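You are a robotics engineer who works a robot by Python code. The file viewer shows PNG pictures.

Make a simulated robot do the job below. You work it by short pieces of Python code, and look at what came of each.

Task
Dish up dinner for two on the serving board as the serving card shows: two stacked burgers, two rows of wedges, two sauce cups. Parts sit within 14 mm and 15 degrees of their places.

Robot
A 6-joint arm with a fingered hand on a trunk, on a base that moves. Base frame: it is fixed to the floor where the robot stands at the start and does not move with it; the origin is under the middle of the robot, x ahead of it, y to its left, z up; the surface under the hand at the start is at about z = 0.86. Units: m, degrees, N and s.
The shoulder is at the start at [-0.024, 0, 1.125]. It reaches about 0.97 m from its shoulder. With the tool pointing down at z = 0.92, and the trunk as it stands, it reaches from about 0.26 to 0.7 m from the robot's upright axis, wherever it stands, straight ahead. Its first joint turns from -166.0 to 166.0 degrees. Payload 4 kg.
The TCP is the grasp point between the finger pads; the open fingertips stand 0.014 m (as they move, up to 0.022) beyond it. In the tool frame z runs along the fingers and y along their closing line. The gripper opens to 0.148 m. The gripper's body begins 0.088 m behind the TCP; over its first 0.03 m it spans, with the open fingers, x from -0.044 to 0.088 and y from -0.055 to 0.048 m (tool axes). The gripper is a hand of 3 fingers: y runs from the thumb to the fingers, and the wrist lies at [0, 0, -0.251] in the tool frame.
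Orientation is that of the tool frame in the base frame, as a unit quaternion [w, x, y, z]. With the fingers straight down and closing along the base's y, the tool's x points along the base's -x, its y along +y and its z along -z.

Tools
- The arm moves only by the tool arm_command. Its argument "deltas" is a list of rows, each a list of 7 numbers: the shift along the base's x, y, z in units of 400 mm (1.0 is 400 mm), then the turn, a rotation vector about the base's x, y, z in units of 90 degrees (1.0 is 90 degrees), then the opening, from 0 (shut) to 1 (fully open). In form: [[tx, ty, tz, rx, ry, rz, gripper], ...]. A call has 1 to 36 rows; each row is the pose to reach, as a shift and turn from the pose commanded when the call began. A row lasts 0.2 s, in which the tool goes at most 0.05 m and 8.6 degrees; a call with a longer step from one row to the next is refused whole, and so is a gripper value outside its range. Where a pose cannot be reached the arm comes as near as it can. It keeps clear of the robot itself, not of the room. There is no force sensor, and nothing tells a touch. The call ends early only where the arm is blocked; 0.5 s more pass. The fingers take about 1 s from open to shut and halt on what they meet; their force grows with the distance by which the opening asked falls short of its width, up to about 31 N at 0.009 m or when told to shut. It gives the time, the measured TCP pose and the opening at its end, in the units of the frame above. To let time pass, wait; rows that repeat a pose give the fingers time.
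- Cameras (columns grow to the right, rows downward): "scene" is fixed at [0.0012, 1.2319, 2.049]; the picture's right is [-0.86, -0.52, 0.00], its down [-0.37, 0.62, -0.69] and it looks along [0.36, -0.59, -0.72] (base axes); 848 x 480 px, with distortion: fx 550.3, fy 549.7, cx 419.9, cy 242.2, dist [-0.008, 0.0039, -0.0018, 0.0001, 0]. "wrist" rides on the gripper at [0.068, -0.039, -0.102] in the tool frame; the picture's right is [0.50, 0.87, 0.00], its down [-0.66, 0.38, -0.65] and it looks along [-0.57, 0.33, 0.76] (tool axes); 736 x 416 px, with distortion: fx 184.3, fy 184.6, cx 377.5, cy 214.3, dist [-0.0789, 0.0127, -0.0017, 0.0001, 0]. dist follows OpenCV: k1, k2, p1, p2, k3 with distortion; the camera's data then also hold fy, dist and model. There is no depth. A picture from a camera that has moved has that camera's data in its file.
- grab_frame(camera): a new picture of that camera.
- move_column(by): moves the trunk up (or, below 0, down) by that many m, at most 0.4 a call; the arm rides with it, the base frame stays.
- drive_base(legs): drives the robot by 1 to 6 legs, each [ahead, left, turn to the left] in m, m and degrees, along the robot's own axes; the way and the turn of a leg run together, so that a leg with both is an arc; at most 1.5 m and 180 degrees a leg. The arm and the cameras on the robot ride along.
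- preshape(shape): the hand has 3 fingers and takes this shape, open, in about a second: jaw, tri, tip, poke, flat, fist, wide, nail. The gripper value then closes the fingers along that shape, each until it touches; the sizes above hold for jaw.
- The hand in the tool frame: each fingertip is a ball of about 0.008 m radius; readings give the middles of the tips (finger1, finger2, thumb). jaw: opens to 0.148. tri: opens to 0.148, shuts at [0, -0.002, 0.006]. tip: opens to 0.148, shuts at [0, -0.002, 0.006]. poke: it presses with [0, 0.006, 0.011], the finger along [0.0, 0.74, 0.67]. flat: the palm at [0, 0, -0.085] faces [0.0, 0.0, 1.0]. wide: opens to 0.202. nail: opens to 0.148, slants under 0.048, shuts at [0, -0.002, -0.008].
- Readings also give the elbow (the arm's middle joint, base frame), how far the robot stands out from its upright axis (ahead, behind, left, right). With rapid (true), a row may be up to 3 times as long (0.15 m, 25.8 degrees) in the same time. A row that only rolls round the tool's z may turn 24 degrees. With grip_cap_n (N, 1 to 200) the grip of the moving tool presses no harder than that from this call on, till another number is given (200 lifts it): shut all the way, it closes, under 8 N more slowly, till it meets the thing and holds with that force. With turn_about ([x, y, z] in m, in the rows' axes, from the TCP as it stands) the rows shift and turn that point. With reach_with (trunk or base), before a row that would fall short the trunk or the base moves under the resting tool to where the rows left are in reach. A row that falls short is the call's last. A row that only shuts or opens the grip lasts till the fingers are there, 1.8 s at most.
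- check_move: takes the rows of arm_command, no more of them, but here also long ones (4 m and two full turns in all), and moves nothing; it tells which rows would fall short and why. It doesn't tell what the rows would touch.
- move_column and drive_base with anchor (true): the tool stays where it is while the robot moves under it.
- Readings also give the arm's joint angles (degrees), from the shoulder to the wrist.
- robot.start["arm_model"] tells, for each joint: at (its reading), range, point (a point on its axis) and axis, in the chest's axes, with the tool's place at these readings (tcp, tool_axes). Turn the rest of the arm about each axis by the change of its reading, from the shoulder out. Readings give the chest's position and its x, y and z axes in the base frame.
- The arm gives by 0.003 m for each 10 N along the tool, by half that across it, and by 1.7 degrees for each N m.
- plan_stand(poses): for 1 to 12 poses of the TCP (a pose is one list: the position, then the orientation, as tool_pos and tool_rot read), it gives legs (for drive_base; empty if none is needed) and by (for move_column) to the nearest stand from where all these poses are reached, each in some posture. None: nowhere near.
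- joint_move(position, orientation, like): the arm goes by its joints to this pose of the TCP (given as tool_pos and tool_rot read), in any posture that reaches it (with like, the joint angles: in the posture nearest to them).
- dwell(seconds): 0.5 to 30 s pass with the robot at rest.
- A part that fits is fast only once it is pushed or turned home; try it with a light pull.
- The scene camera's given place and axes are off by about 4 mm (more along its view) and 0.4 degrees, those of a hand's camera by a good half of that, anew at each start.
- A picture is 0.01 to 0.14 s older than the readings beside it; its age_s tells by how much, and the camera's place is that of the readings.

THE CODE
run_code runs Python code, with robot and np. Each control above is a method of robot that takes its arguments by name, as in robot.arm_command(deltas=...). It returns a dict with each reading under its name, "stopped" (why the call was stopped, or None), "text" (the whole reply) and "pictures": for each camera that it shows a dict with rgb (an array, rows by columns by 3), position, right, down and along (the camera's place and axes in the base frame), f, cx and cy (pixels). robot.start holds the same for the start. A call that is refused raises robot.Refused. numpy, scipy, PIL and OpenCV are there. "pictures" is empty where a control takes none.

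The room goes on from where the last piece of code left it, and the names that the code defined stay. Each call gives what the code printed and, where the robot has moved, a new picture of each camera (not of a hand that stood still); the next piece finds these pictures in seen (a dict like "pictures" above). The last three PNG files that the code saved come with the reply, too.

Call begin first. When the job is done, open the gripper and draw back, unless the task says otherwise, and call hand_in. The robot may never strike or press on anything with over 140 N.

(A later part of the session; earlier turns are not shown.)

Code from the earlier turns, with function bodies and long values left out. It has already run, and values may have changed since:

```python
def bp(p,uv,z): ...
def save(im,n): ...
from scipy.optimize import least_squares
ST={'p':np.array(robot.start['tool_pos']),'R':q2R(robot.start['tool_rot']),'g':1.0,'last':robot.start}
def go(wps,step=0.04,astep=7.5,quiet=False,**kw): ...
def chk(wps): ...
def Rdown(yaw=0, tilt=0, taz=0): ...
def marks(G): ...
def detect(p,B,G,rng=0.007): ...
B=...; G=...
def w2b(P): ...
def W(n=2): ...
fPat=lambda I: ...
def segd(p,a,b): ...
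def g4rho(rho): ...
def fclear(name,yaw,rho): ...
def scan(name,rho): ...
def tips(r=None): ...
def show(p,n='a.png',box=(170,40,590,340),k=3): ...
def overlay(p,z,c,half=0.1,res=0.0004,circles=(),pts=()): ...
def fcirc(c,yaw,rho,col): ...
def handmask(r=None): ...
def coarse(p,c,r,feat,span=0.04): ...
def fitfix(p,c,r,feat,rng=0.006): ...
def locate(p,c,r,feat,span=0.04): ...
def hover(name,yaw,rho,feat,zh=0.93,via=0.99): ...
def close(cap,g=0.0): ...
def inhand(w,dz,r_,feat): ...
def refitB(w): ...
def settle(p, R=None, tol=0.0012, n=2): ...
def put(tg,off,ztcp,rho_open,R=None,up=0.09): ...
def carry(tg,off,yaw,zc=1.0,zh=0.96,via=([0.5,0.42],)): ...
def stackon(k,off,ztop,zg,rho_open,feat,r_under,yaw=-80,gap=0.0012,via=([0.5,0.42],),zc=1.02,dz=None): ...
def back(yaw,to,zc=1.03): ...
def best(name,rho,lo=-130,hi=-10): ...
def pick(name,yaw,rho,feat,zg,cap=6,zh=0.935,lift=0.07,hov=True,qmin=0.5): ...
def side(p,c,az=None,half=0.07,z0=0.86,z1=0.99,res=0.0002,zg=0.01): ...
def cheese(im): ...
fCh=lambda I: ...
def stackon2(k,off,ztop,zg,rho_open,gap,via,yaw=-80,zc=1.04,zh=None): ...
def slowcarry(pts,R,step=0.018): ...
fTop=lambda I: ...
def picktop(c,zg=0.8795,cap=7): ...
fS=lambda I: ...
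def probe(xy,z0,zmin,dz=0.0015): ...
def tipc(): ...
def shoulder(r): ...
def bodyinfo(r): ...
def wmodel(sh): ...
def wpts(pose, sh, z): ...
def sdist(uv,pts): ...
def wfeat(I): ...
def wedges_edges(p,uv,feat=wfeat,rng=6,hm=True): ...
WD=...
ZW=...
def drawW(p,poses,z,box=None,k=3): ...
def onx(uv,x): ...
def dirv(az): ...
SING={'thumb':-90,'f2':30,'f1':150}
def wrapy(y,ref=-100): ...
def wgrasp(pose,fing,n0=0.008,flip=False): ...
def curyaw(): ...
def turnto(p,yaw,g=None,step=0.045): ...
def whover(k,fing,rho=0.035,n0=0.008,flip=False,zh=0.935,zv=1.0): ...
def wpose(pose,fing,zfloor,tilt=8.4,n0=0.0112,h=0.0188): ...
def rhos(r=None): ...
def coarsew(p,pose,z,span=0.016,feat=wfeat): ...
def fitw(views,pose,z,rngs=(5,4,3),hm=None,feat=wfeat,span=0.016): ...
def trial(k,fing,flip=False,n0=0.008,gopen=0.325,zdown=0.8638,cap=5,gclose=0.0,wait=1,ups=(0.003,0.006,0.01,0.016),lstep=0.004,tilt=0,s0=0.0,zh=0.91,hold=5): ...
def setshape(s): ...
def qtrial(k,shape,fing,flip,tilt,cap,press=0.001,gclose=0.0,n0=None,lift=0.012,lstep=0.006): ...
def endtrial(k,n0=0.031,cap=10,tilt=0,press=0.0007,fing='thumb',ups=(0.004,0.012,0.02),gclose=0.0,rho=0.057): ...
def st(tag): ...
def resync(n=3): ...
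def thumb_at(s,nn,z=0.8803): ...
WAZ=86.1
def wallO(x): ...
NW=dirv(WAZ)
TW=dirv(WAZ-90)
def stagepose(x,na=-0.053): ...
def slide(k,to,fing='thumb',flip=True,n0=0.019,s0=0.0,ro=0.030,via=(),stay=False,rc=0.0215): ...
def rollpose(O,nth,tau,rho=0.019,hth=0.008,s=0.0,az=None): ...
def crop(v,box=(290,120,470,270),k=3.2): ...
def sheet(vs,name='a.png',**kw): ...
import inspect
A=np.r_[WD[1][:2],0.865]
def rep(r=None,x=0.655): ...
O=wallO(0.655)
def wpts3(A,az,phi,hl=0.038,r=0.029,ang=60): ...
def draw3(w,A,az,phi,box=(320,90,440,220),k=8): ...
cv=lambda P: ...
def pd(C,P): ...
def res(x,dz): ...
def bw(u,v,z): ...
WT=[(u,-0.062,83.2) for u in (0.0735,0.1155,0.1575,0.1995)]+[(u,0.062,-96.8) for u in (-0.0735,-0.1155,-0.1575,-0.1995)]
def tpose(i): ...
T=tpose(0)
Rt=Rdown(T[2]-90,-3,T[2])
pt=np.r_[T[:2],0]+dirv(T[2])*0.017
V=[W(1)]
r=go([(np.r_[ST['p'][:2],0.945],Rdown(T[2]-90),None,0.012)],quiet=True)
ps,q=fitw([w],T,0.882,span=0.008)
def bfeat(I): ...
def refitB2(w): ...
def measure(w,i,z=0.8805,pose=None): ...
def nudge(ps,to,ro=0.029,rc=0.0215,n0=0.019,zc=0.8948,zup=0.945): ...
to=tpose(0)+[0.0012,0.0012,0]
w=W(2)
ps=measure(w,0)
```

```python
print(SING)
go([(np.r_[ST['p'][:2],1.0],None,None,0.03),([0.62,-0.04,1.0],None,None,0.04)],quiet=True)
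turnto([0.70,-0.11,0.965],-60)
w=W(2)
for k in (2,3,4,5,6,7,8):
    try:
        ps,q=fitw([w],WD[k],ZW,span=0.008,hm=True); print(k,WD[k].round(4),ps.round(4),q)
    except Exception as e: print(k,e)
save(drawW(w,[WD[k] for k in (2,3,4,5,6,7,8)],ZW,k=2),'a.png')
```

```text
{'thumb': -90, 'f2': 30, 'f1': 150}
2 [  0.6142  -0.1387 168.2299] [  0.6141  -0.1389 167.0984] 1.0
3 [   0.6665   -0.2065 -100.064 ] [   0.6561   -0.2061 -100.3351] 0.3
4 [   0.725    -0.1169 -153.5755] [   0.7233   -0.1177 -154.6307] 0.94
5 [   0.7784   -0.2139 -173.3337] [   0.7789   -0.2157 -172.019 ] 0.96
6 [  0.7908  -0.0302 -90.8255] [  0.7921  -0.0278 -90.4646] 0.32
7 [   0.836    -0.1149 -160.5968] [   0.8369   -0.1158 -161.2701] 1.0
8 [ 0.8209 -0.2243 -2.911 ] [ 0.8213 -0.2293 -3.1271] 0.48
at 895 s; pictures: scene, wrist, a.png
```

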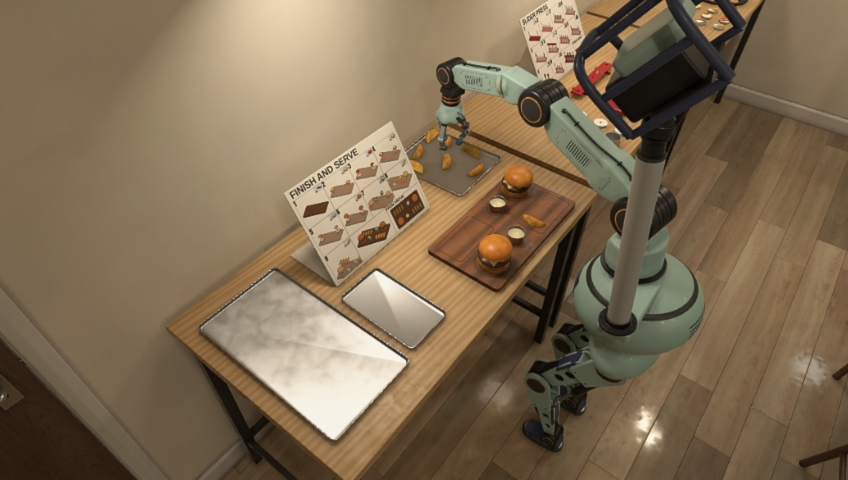

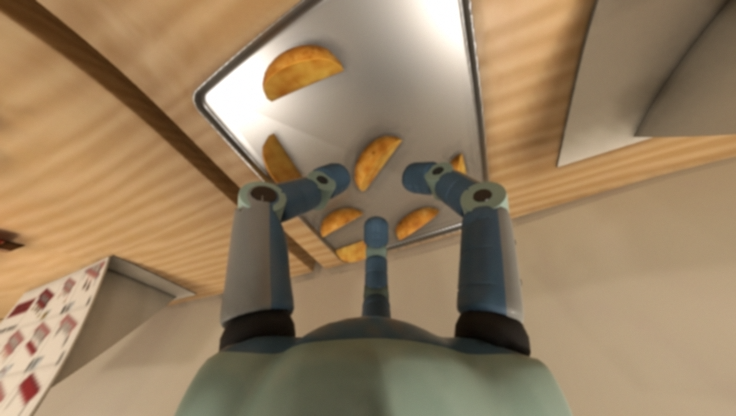

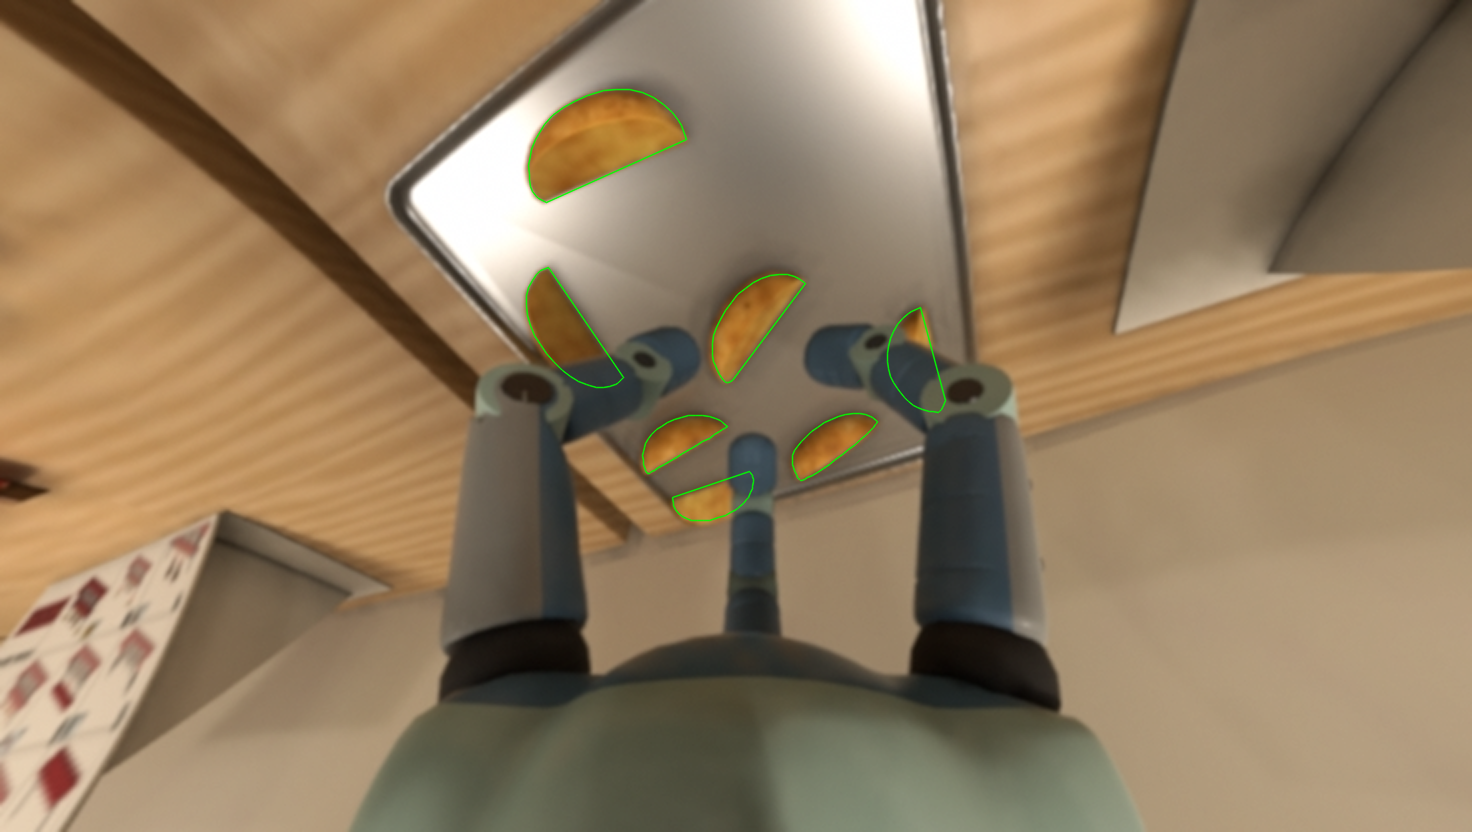

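```python
WD[4]=np.array([0.7233,-0.1177,-154.6])
p,yaw=wgrasp(WD[4],'f2',0.019,True); print(p,yaw)
rc=chk([([p[0],p[1],0.945],Rdown(yaw),None),([p[0],p[1],0.8805],None,None)])
assert 'every row' in rc['text']
slide(4,stagepose(0.655,-0.056),fing='f2')
print(stagepose(0.655,-0.056))
```

```text
[ 0.7061 -0.1258  0.    ] -4.600000000000023
every row is in reach
fingertips at the last pose, as now bent (base frame): [[0.683, -0.11, 0.876], [0.733, -0.114, 0.875], [0.704, -0.154, 0.875]]
at [   0.725    -0.1182 -151.8909] 0.76
now [ 0.6481 -0.0473 90.4987] 0.64
[ 0.6512 -0.0493 86.1   ]
at 909 s; pictures: scene, wrist
```

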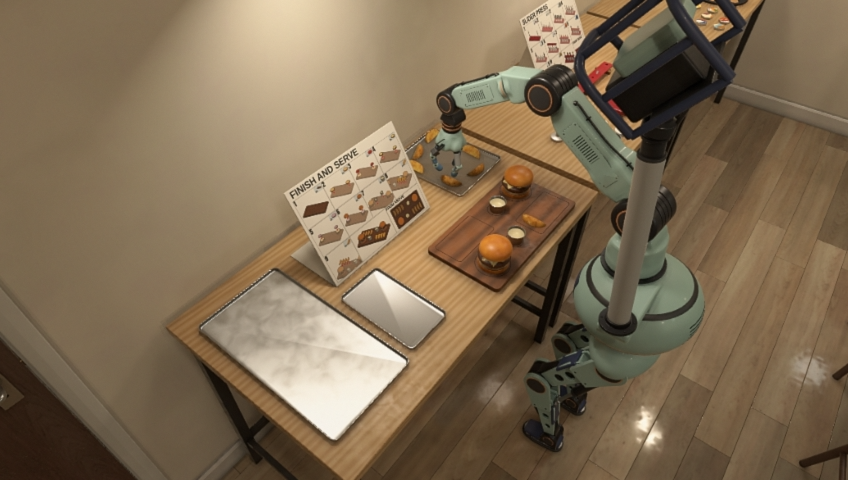

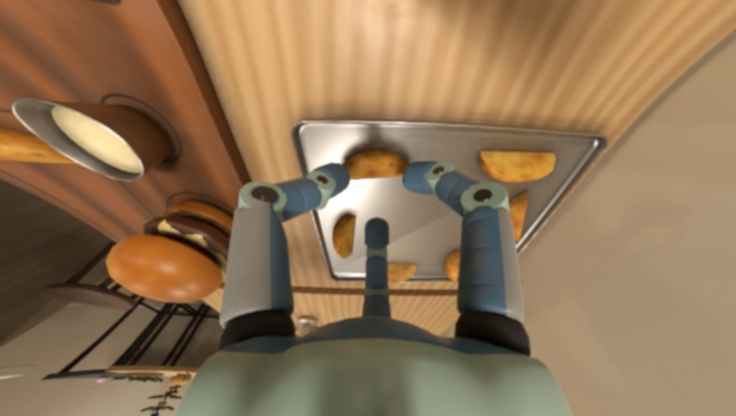

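```python
def rollup(k):
    global A,O
    p,yaw=wgrasp(WD[k],'thumb',0.019,True); turnto([p[0],p[1],0.93],wrapy(WAZ-90),g4rho(0.030))
    w=W(1); ps,q=fitw([w],WD[k],ZW,span=0.008); print('at',ps,q); assert q>0.55; WD[k]=ps
    A=np.r_[ps[:2],0.865]; s=(A-wallO(0.655))@TW; O=wallO(0.655)+TW*s; na=(A-O)@NW; print('s',s,'na',na); assert na<-0.049 and abs(ps[2]-WAZ)<12
    az=(ps[2]+WAZ)/2
    p,R=rollpose(A,0.0,0,hth=0.0095,az=ps[2]); go([(p+[0,0,0.03],R,None,0.012),(p,None,None,0.007)],quiet=True)
    go([(None,None,g4rho(0.0215))],quiet=True,grip_cap_n=3)
    p,R=rollpose(A,-0.001,0,hth=0.0085,az=WAZ); go([(p,R,None,0.004)],astep=4,quiet=True)
    go([(None,None,g4rho(0.017))],quiet=True,grip_cap_n=4); rep(); V=[W(1)]
    for tau,nth,hth in ((10,-0.003,0.008),(20,-0.005,0.0075),(30,-0.0065,0.007)):
        p,R=rollpose(A,nth,tau,hth=hth); go([(p,R,None,0.004)],astep=3.4,quiet=True); rep(); V.append(W(1))
    return V
V=rollup(4); sheet(V,box=(290,100,470,270),k=3.4)
```

```text
at [ 0.6499 -0.0509 92.9976] 0.8
s -0.0012000174797506817 na -0.05771014128339897
rho [19.9 20.5 19.9] n [-29.9 -27.8 -59.3] s [-17.8  16.5  -0. ] h [11.9 11.1 11.8] cmd -39.7 [ 0.6511 -0.033   0.8795]
rho [18.7 20.3 19.9] n [-32.  -31.7 -61.6] s [-17.1  16.3  -1.1] h [15.1 13.8 10.5] cmd -43.0 [ 0.6509 -0.0363  0.8822]
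rho [18.7 19.7 19.9] n [-34.5 -35.2 -62.9] s [-17.4  15.9  -1.4] h [20.3 19.4 10.8] cmd -46.9 [ 0.6506 -0.0402  0.8846]
rho [19.7 20.3 19. ] n [-40.7 -40.1 -65.6] s [-18.6  16.1  -0.6] h [24.2 24.2  9.7] cmd -50.8 [ 0.6504 -0.044   0.8867]
at 920 s; pictures: scene, wrist, a.png
```

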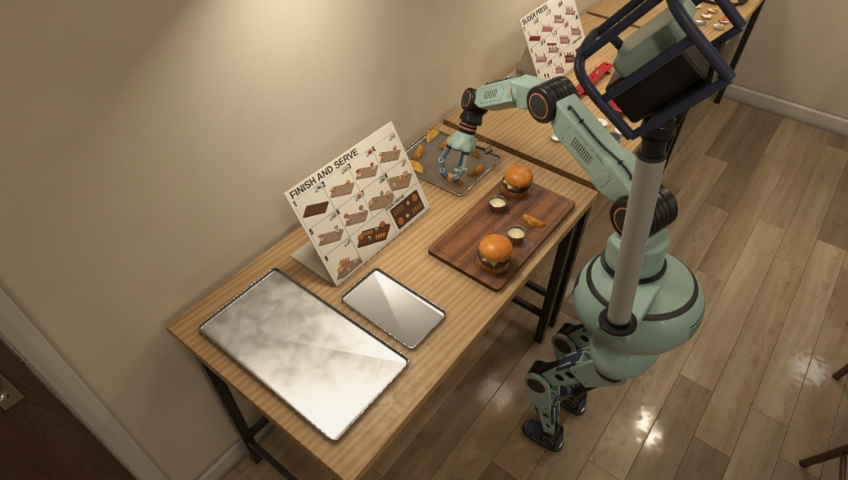

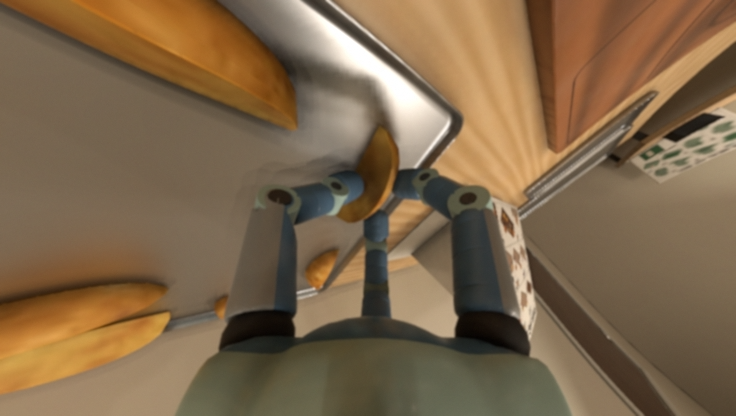

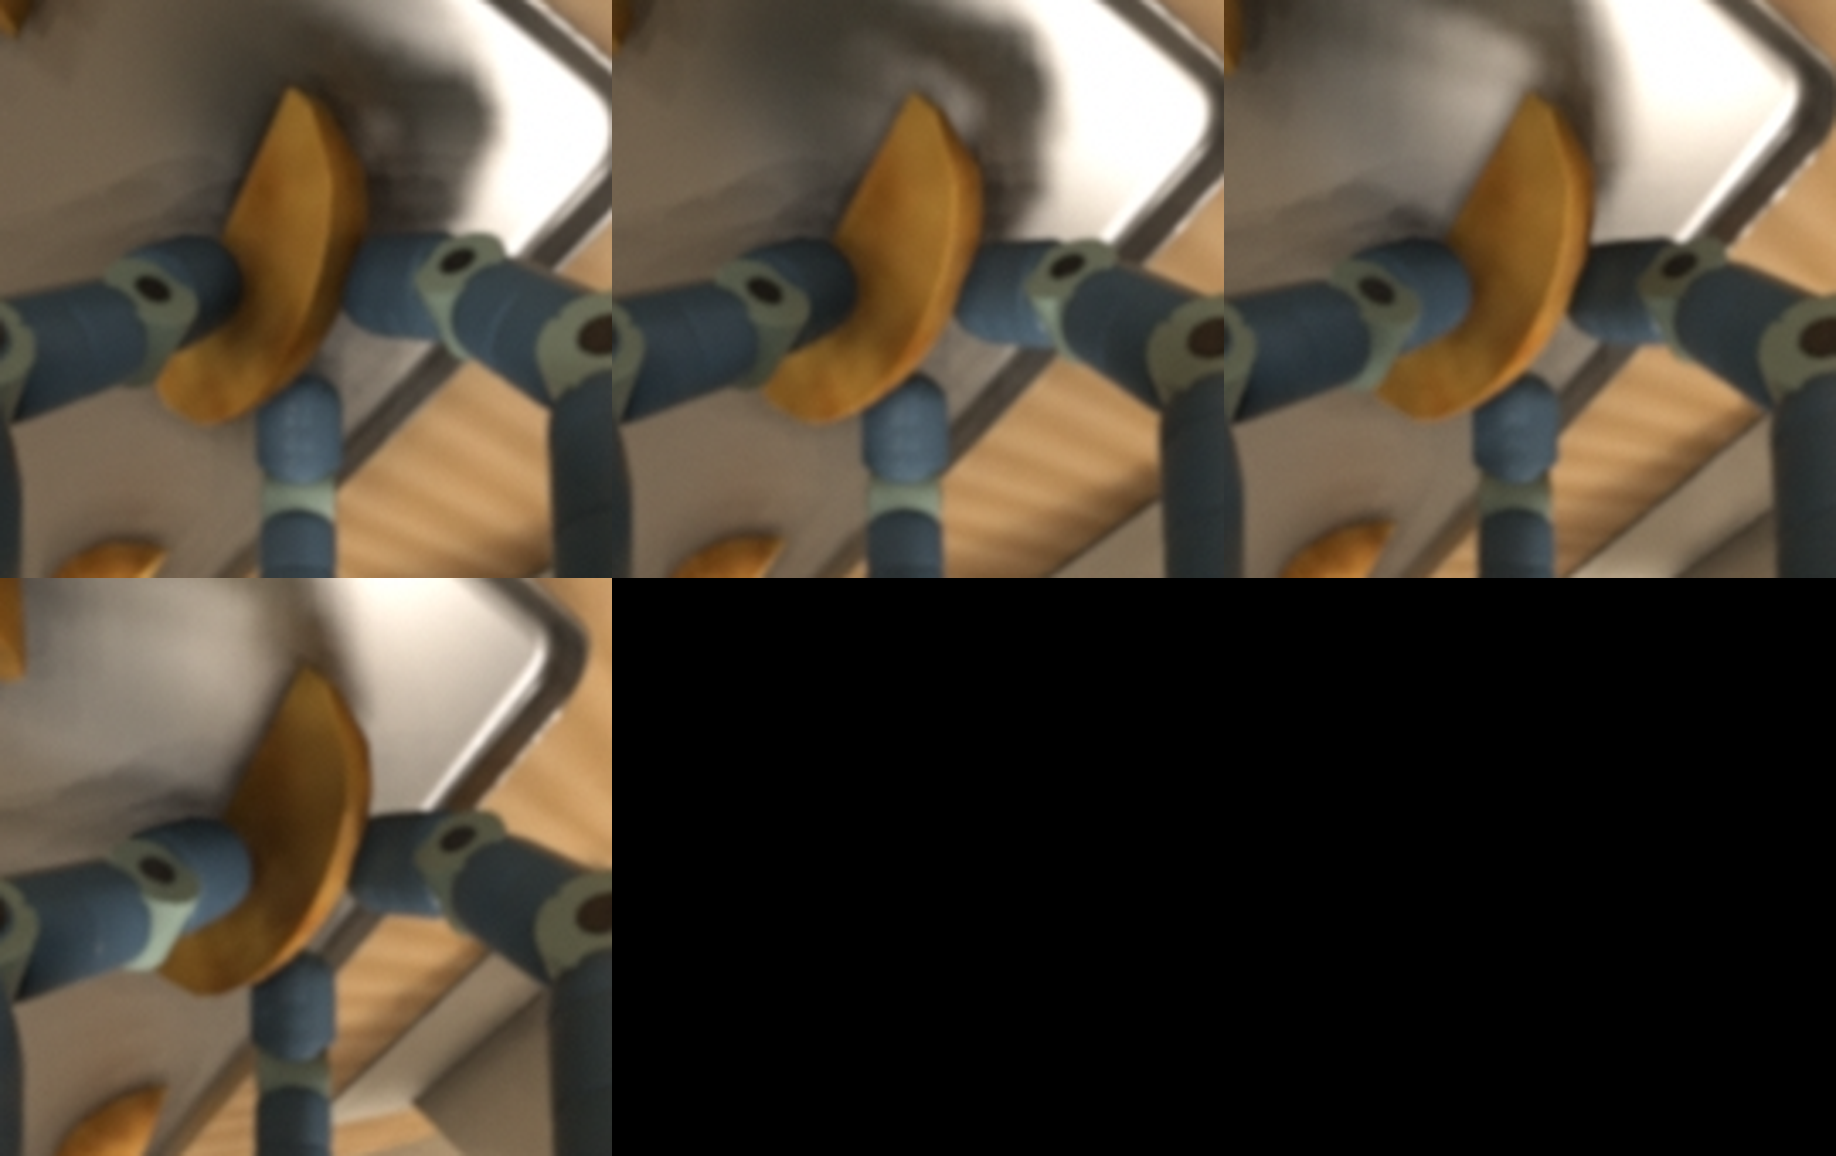

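```python
w=V[-1]
ims=[draw3(w,A+NW*dn+np.array([0,0,0.002]),WAZ,phi,box=(325,115,425,235),k=6) for dn,phi in ((-0.001,10),(0.0,20),(0.001,30))]
ims2=[draw3(V[0],A+NW*dn+np.array([0,0,0.002]),WAZ,phi,box=(325,115,425,235),k=6) for dn,phi in ((-0.001,0),(0.001,0),(0.003,0))]
save(np.vstack([np.hstack(ims),np.hstack(ims2)]),'a.png')
```

```text
at 920 s; pictures: a.png
```

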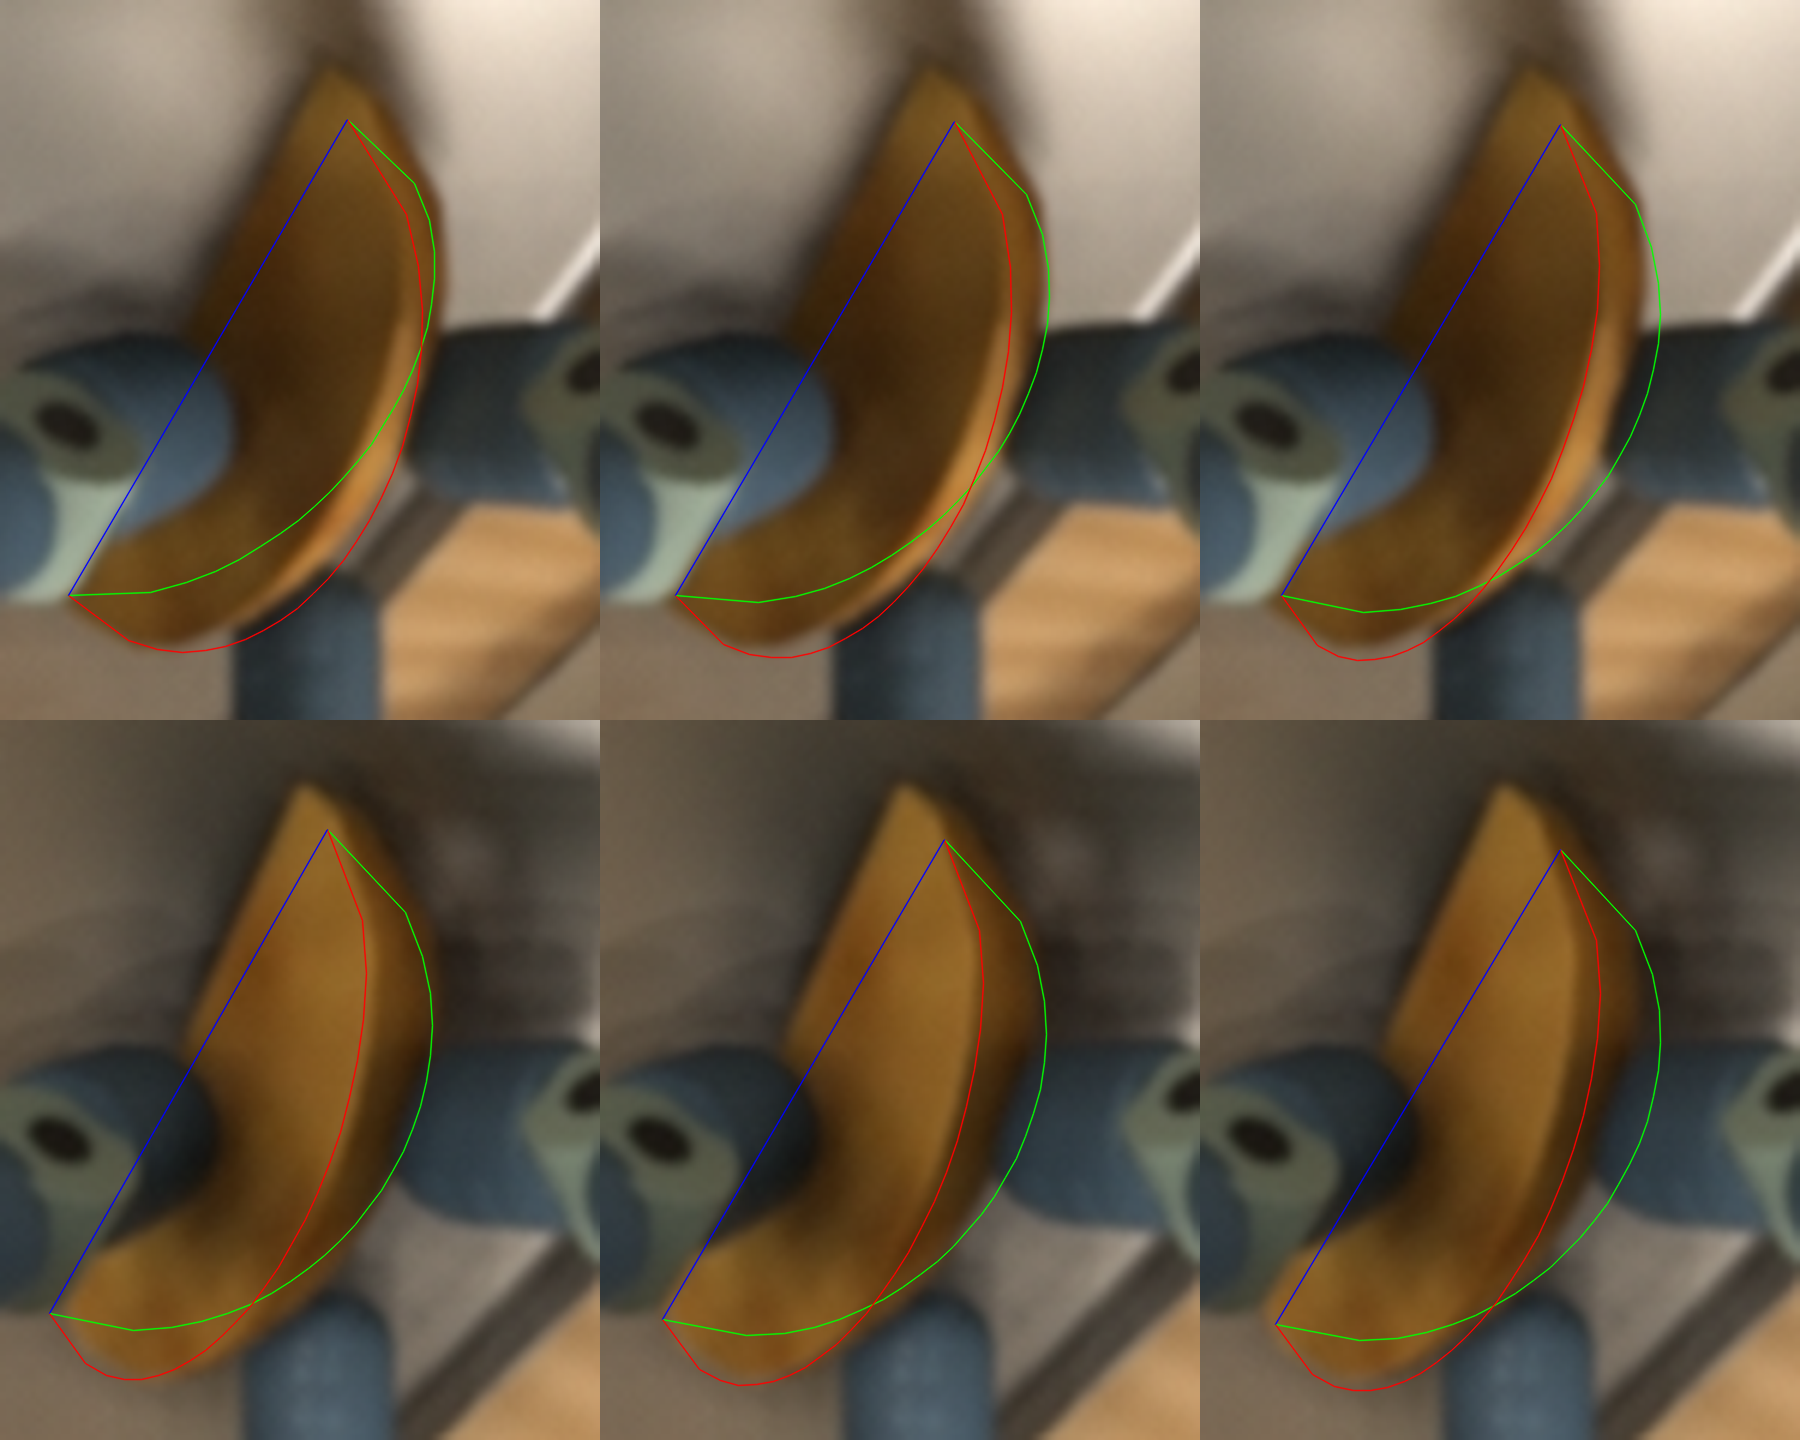

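```python
def torim():
    na=(A-O)@NW; V=[]
    p,R=rollpose(O,-0.046,34,hth=0.007); go([(p,R,None,0.006)],astep=2,quiet=True); rep(); V.append(W(1))
    p,R=rollpose(O,-0.030,34,hth=0.007); go([(p,R,None,0.005)],quiet=True); rep(); V.append(W(1))
    p,R=rollpose(O,-0.0217,31,hth=0.007); go([(p,R,None,0.004)],quiet=True); rep(); V.append(W(1))
    assert rhos().min()>0.0155
    go([(None,None,g4rho(0.022))],quiet=True); go([(None,None,g4rho(0.027))],quiet=True); rep(); V.append(W(1))
    p,R=rollpose(O,-0.028,30,rho=0.027,hth=0.010); go([(p,R,None,0.005)],quiet=True)
    p,R=rollpose(O,-0.030,20,rho=0.031,hth=0.016); go([(p,R,g4rho(0.031),0.005)],astep=5,quiet=True)
    p,R=rollpose(O,-0.031,10,rho=0.031,hth=0.024); go([(p,R,None,0.006)],astep=5,quiet=True)
    p,R=rollpose(O,-0.031,0,rho=0.031,hth=0.045); go([(p,R,None,0.01)],astep=5,quiet=True); rep()
    V.append(W(2)); return V
V=torim(); ims=[crop(v,box=(290,100,470,270),k=3.4) for v in V]
def ref(w): return draw3(w,O+NW*-0.021+TW*-0.004+np.array([0,0,0.003]),WAZ+1.6,15.2,box=(290,100,470,270),k=3.4)
save(np.vstack([np.hstack(ims[:3]),np.hstack(ims[3:]+[ref(V[-1])])]),'a.png')
```

```text
rho [21.  18.9 19. ] n [-21.7 -22.8 -46.3] s [-18.1  16.9   1.2] h [24.1 24.9  8.9] cmd -33.6 [ 0.6515 -0.0269  0.8876]
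rho [20.1 18.9 19. ] n [ -6.1  -7.7 -31.1] s [-18.2  15.1  -0.6] h [24.3 24.1  8. ] cmd -17.6 [ 0.6526 -0.0109  0.8876]
rho [19.1 19.3 19.9] n [  1.4   0.1 -24. ] s [-17.3  16.4  -1.4] h [24.9 24.8  9.6] cmd -8.5 [ 0.6532 -0.0018  0.8869]
rho [23.8 23.5 24. ] n [  4.2   2.8 -27. ] s [-23.1  18.8  -2.4] h [23.6 24.7  7. ] cmd -8.5 [ 0.6532 -0.0018  0.8869]
rho [31.6 30.2 30.4] n [ 17.6  16.4 -29. ] s [-26.5  26.8   0.6] h [46.4 46.4 46.5] cmd -0.0 [0.6538 0.0066 0.916 ]
at 929 s; pictures: scene, wrist, a.png
```

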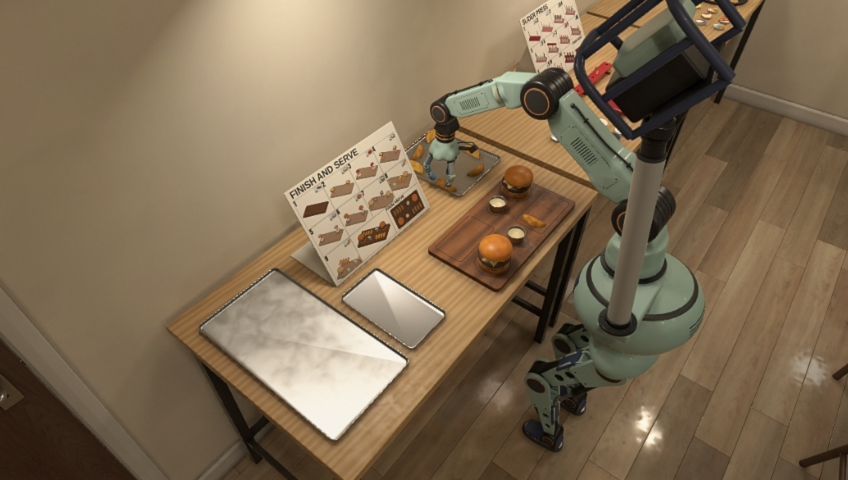

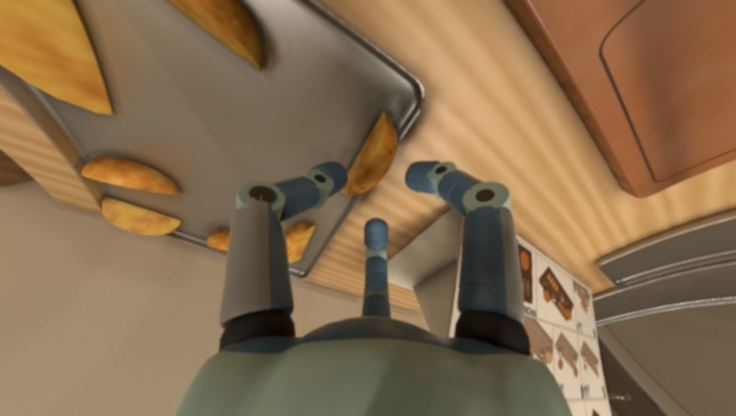

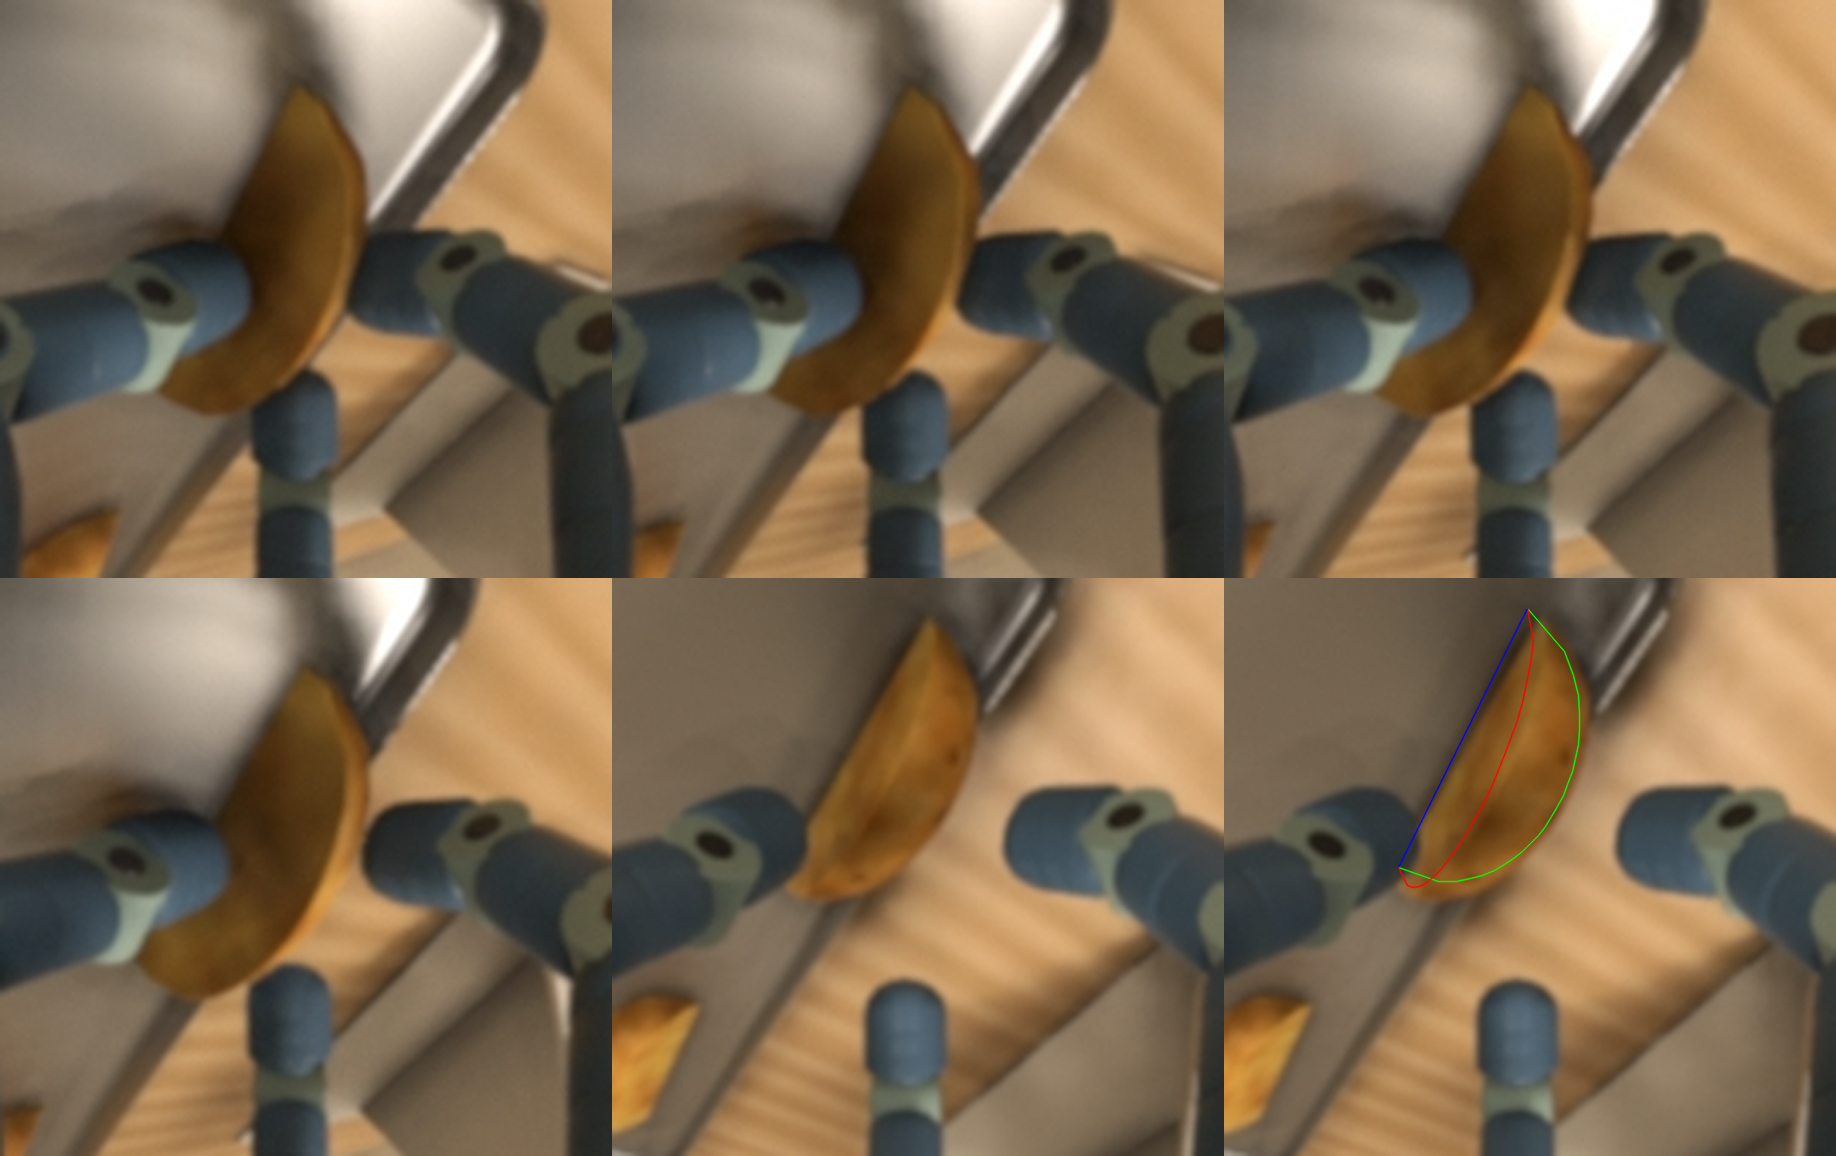

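```python
def regrip(s=-0.004,dn=0.0,hth=0.014):
    p,R=rollpose(O,-0.032+dn,-3,rho=0.032,hth=0.030,s=s); go([(p,R,g4rho(0.034),0.008)],quiet=True)
    p,R=rollpose(O,-0.032+dn,-3,rho=0.032,hth=hth,s=s); go([(p,R,None,0.006)],quiet=True); rep(); V=[]
    for rho in (0.028,0.024,0.021,0.016):
        r=go([(None,None,g4rho(rho))],quiet=True,grip_cap_n=4); 
        if rho<0.025: rep(); V.append(W(1))
    if rhos().mean()<0.0175: print('NO GRIP'); return V
    for dz in (0.004,0.016):
        r=go([(ST['p']+[0,0,dz],None,None,0.004)],quiet=True); rep(); V.append(W(1))
    robot.dwell(seconds=1.5); r=go([(None,None,None)],quiet=True); rep(); V.append(W(1))
    return V
V=regrip(s=-0.003); sheet(V,box=(290,100,470,270),k=3.4)
```

```text
rho [34.1 33.5 33.5] n [ 16.3  16.  -34. ] s [-34.3  24.5  -4.3] h [13.6 13.2 15.3] cmd 0.3 [0.6508 0.0071 0.8833]
rho [24.3 23.4 24.4] n [ 12.6  10.6 -25. ] s [-25.1  15.8  -4.2] h [13.6 13.  15.7] cmd 0.3 [0.6508 0.0071 0.8833]
rho [18.6 18.6 21.9] n [  8.9   9.1 -22.5] s [-20.7  11.1  -4.4] h [16.6 14.6 16.6] cmd 0.3 [0.6508 0.0071 0.8833]
rho [18.7 18.6 21.7] n [  9.1   9.1 -22.3] s [-20.7  11.2  -5.1] h [14.2 15.6 15.9] cmd 0.3 [0.6508 0.0071 0.8833]
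rho [18.7 18.6 21.7] n [  9.9   9.9 -21.5] s [-20.5  11.4  -5. ] h [16.5 17.9 18.2] cmd 0.3 [0.6508 0.0071 0.8873]
rho [18.7 19.1 22.5] n [  9.9  10.2 -22.2] s [-19.7  12.6  -3.6] h [33.4 33.8 35.9] cmd 0.3 [0.6508 0.0071 0.9033]
rho [18.2 18.3 22.5] n [  9.    8.9 -22.1] s [-19.7  12.4  -3.6] h [34.5 34.4 35.8] cmd 0.3 [0.6508 0.0071 0.9033]
at 938 s; pictures: scene, wrist, a.png
```

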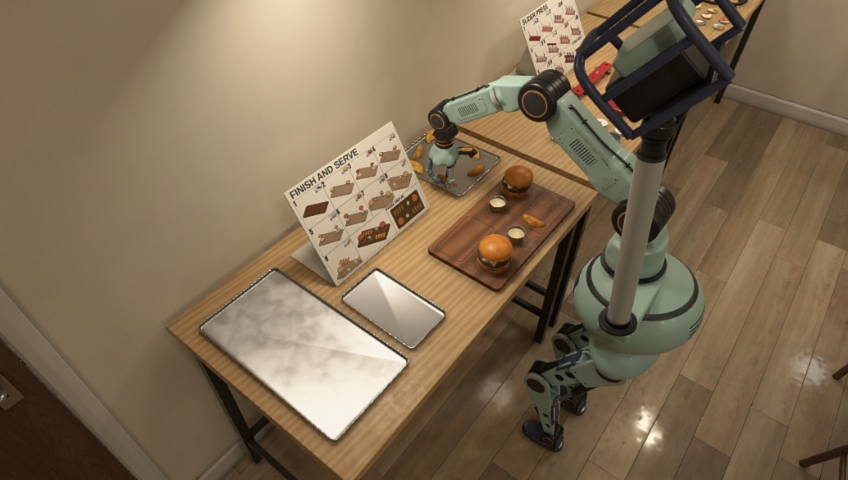

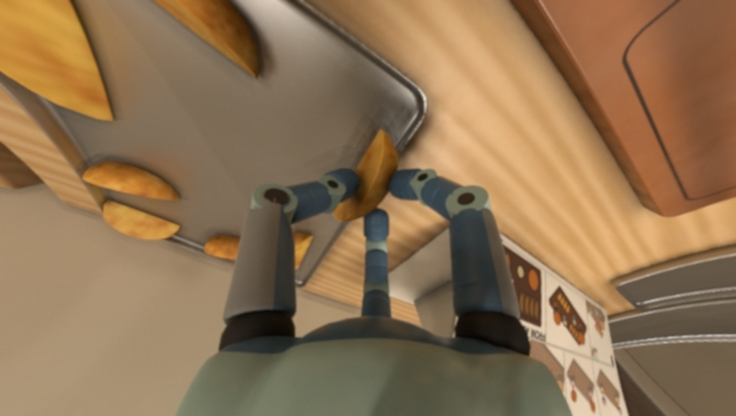

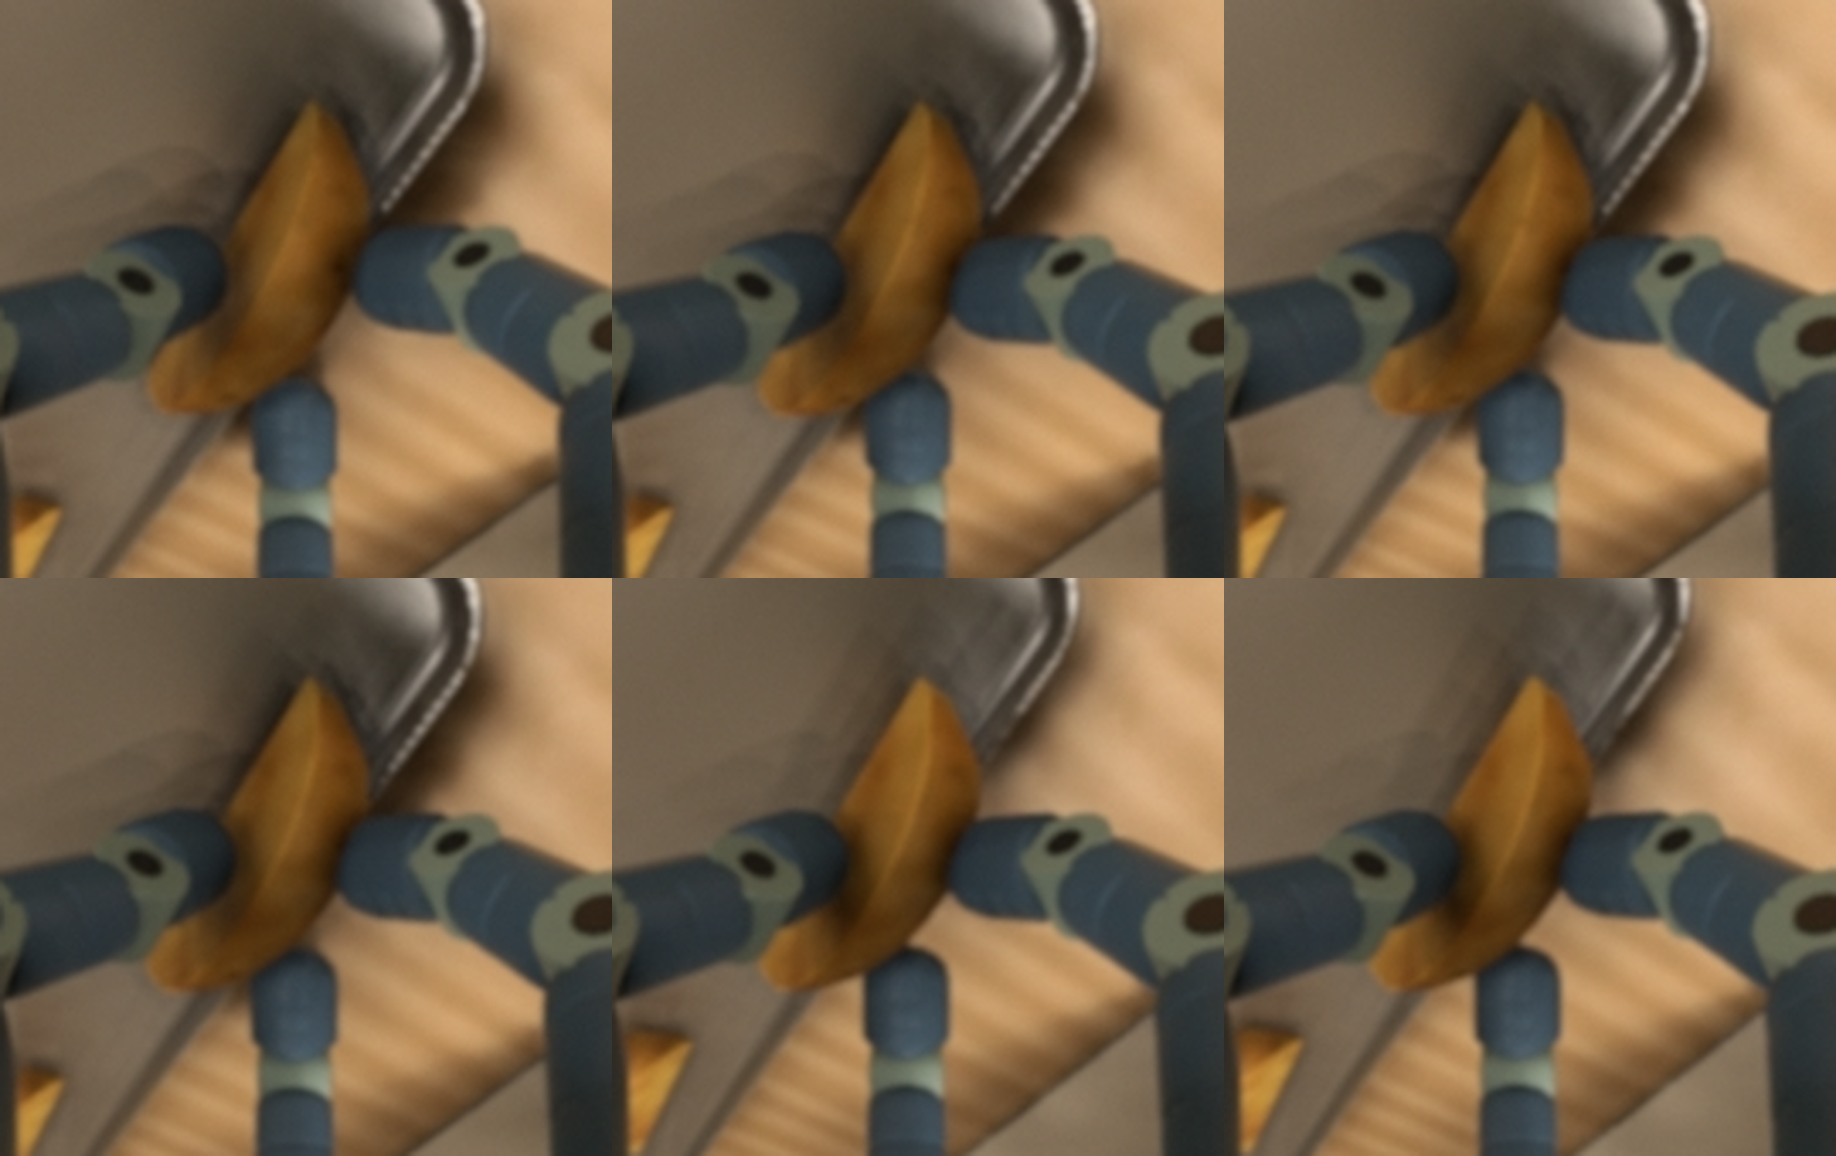

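```python
def carryto(i,path=None,n0=0.0215):
    global T,Rt,pt
    T=tpose(i)+[0.001,0.0005,0]; Rt=Rdown(wrapy(T[2]-90),-3,T[2]); pt=np.r_[T[:2],0]+dirv(T[2])*n0
    if path is None: path=[np.r_[ST['p'][:2],0.92],bw(0.01,0.16,0.94),bw(-0.01,0.07,0.947),bw(0.01,-0.01,0.947),bw(0.05,-0.055,0.945)]
    path=path+[pt+[0,0,0.94],pt+[0,0,0.915]]
    rc=chk([(p,Rt,None) for p in path[1:]]+[(pt+[0,0,0.897],Rt,None)]); assert 'every row' in rc['text']
    r=slowcarry(path,Rt,step=0.014); print(rhos().round(4))
def setdown(i,zs=0.8962,ro=0.027):
    e=np.array(ST['last']['tool_pos'])-ST['p']; print('err',(e*1000).round(1))
    r=go([(pt+[0,0,0.903],None,None,0.006),(pt+[0,0,zs],None,None,0.003)],quiet=True); print(r['tool_pos'],rhos().round(4),(tips()[:,2]-0.879).round(4))
    V=[W(1)]
    go([(None,None,g4rho(0.0235))],quiet=True); go([(None,None,g4rho(ro))],quiet=True); print(rhos().round(4)); V.append(W(1))
    go([(np.r_[ST['p'][:2],0.91],None,None,0.005),(np.r_[ST['p'][:2],0.945],Rdown(wrapy(T[2]-90)),None,0.012)],quiet=True)
    go([(None,None,g4rho(0.04))],quiet=True); w=W(2); V.append(w)
    sheet(V,box=(290,90,470,260),k=3.4); return w
carryto(1); assert rhos().mean()>0.018
w=setdown(1); ps=measure(w,1); ps0=measure(w,0)
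```

```text
every row is in reach
fingertips at the last pose, as now bent (base frame): [[0.316, -0.006, 0.892], [0.347, -0.01, 0.892], [0.328, -0.039, 0.894]]
carried [0.3305, -0.017, 0.9154] w 0.0281 -> 0.027 j [13.2, 9.5, 0.0, 141.5, -3.3, 21.0, -100.2]
[0.019  0.0183 0.0226]
err [0.5 0.3 0.4]
[0.3318, -0.0151, 0.8972] [0.019  0.0183 0.0226] [0.0114 0.013  0.0138]
[0.0261 0.0267 0.0271]
slot 1 q 0.92 du,dv mm 0.6 2.1 daz -1.1 board shift [0.6 0.6] 77 0.2
slot 0 q 0.84 du,dv mm 1.6 1.4 daz 2.7 board shift [0.6 0.6] 77 0.2
at 951 s; pictures: scene, wrist, a.png
```

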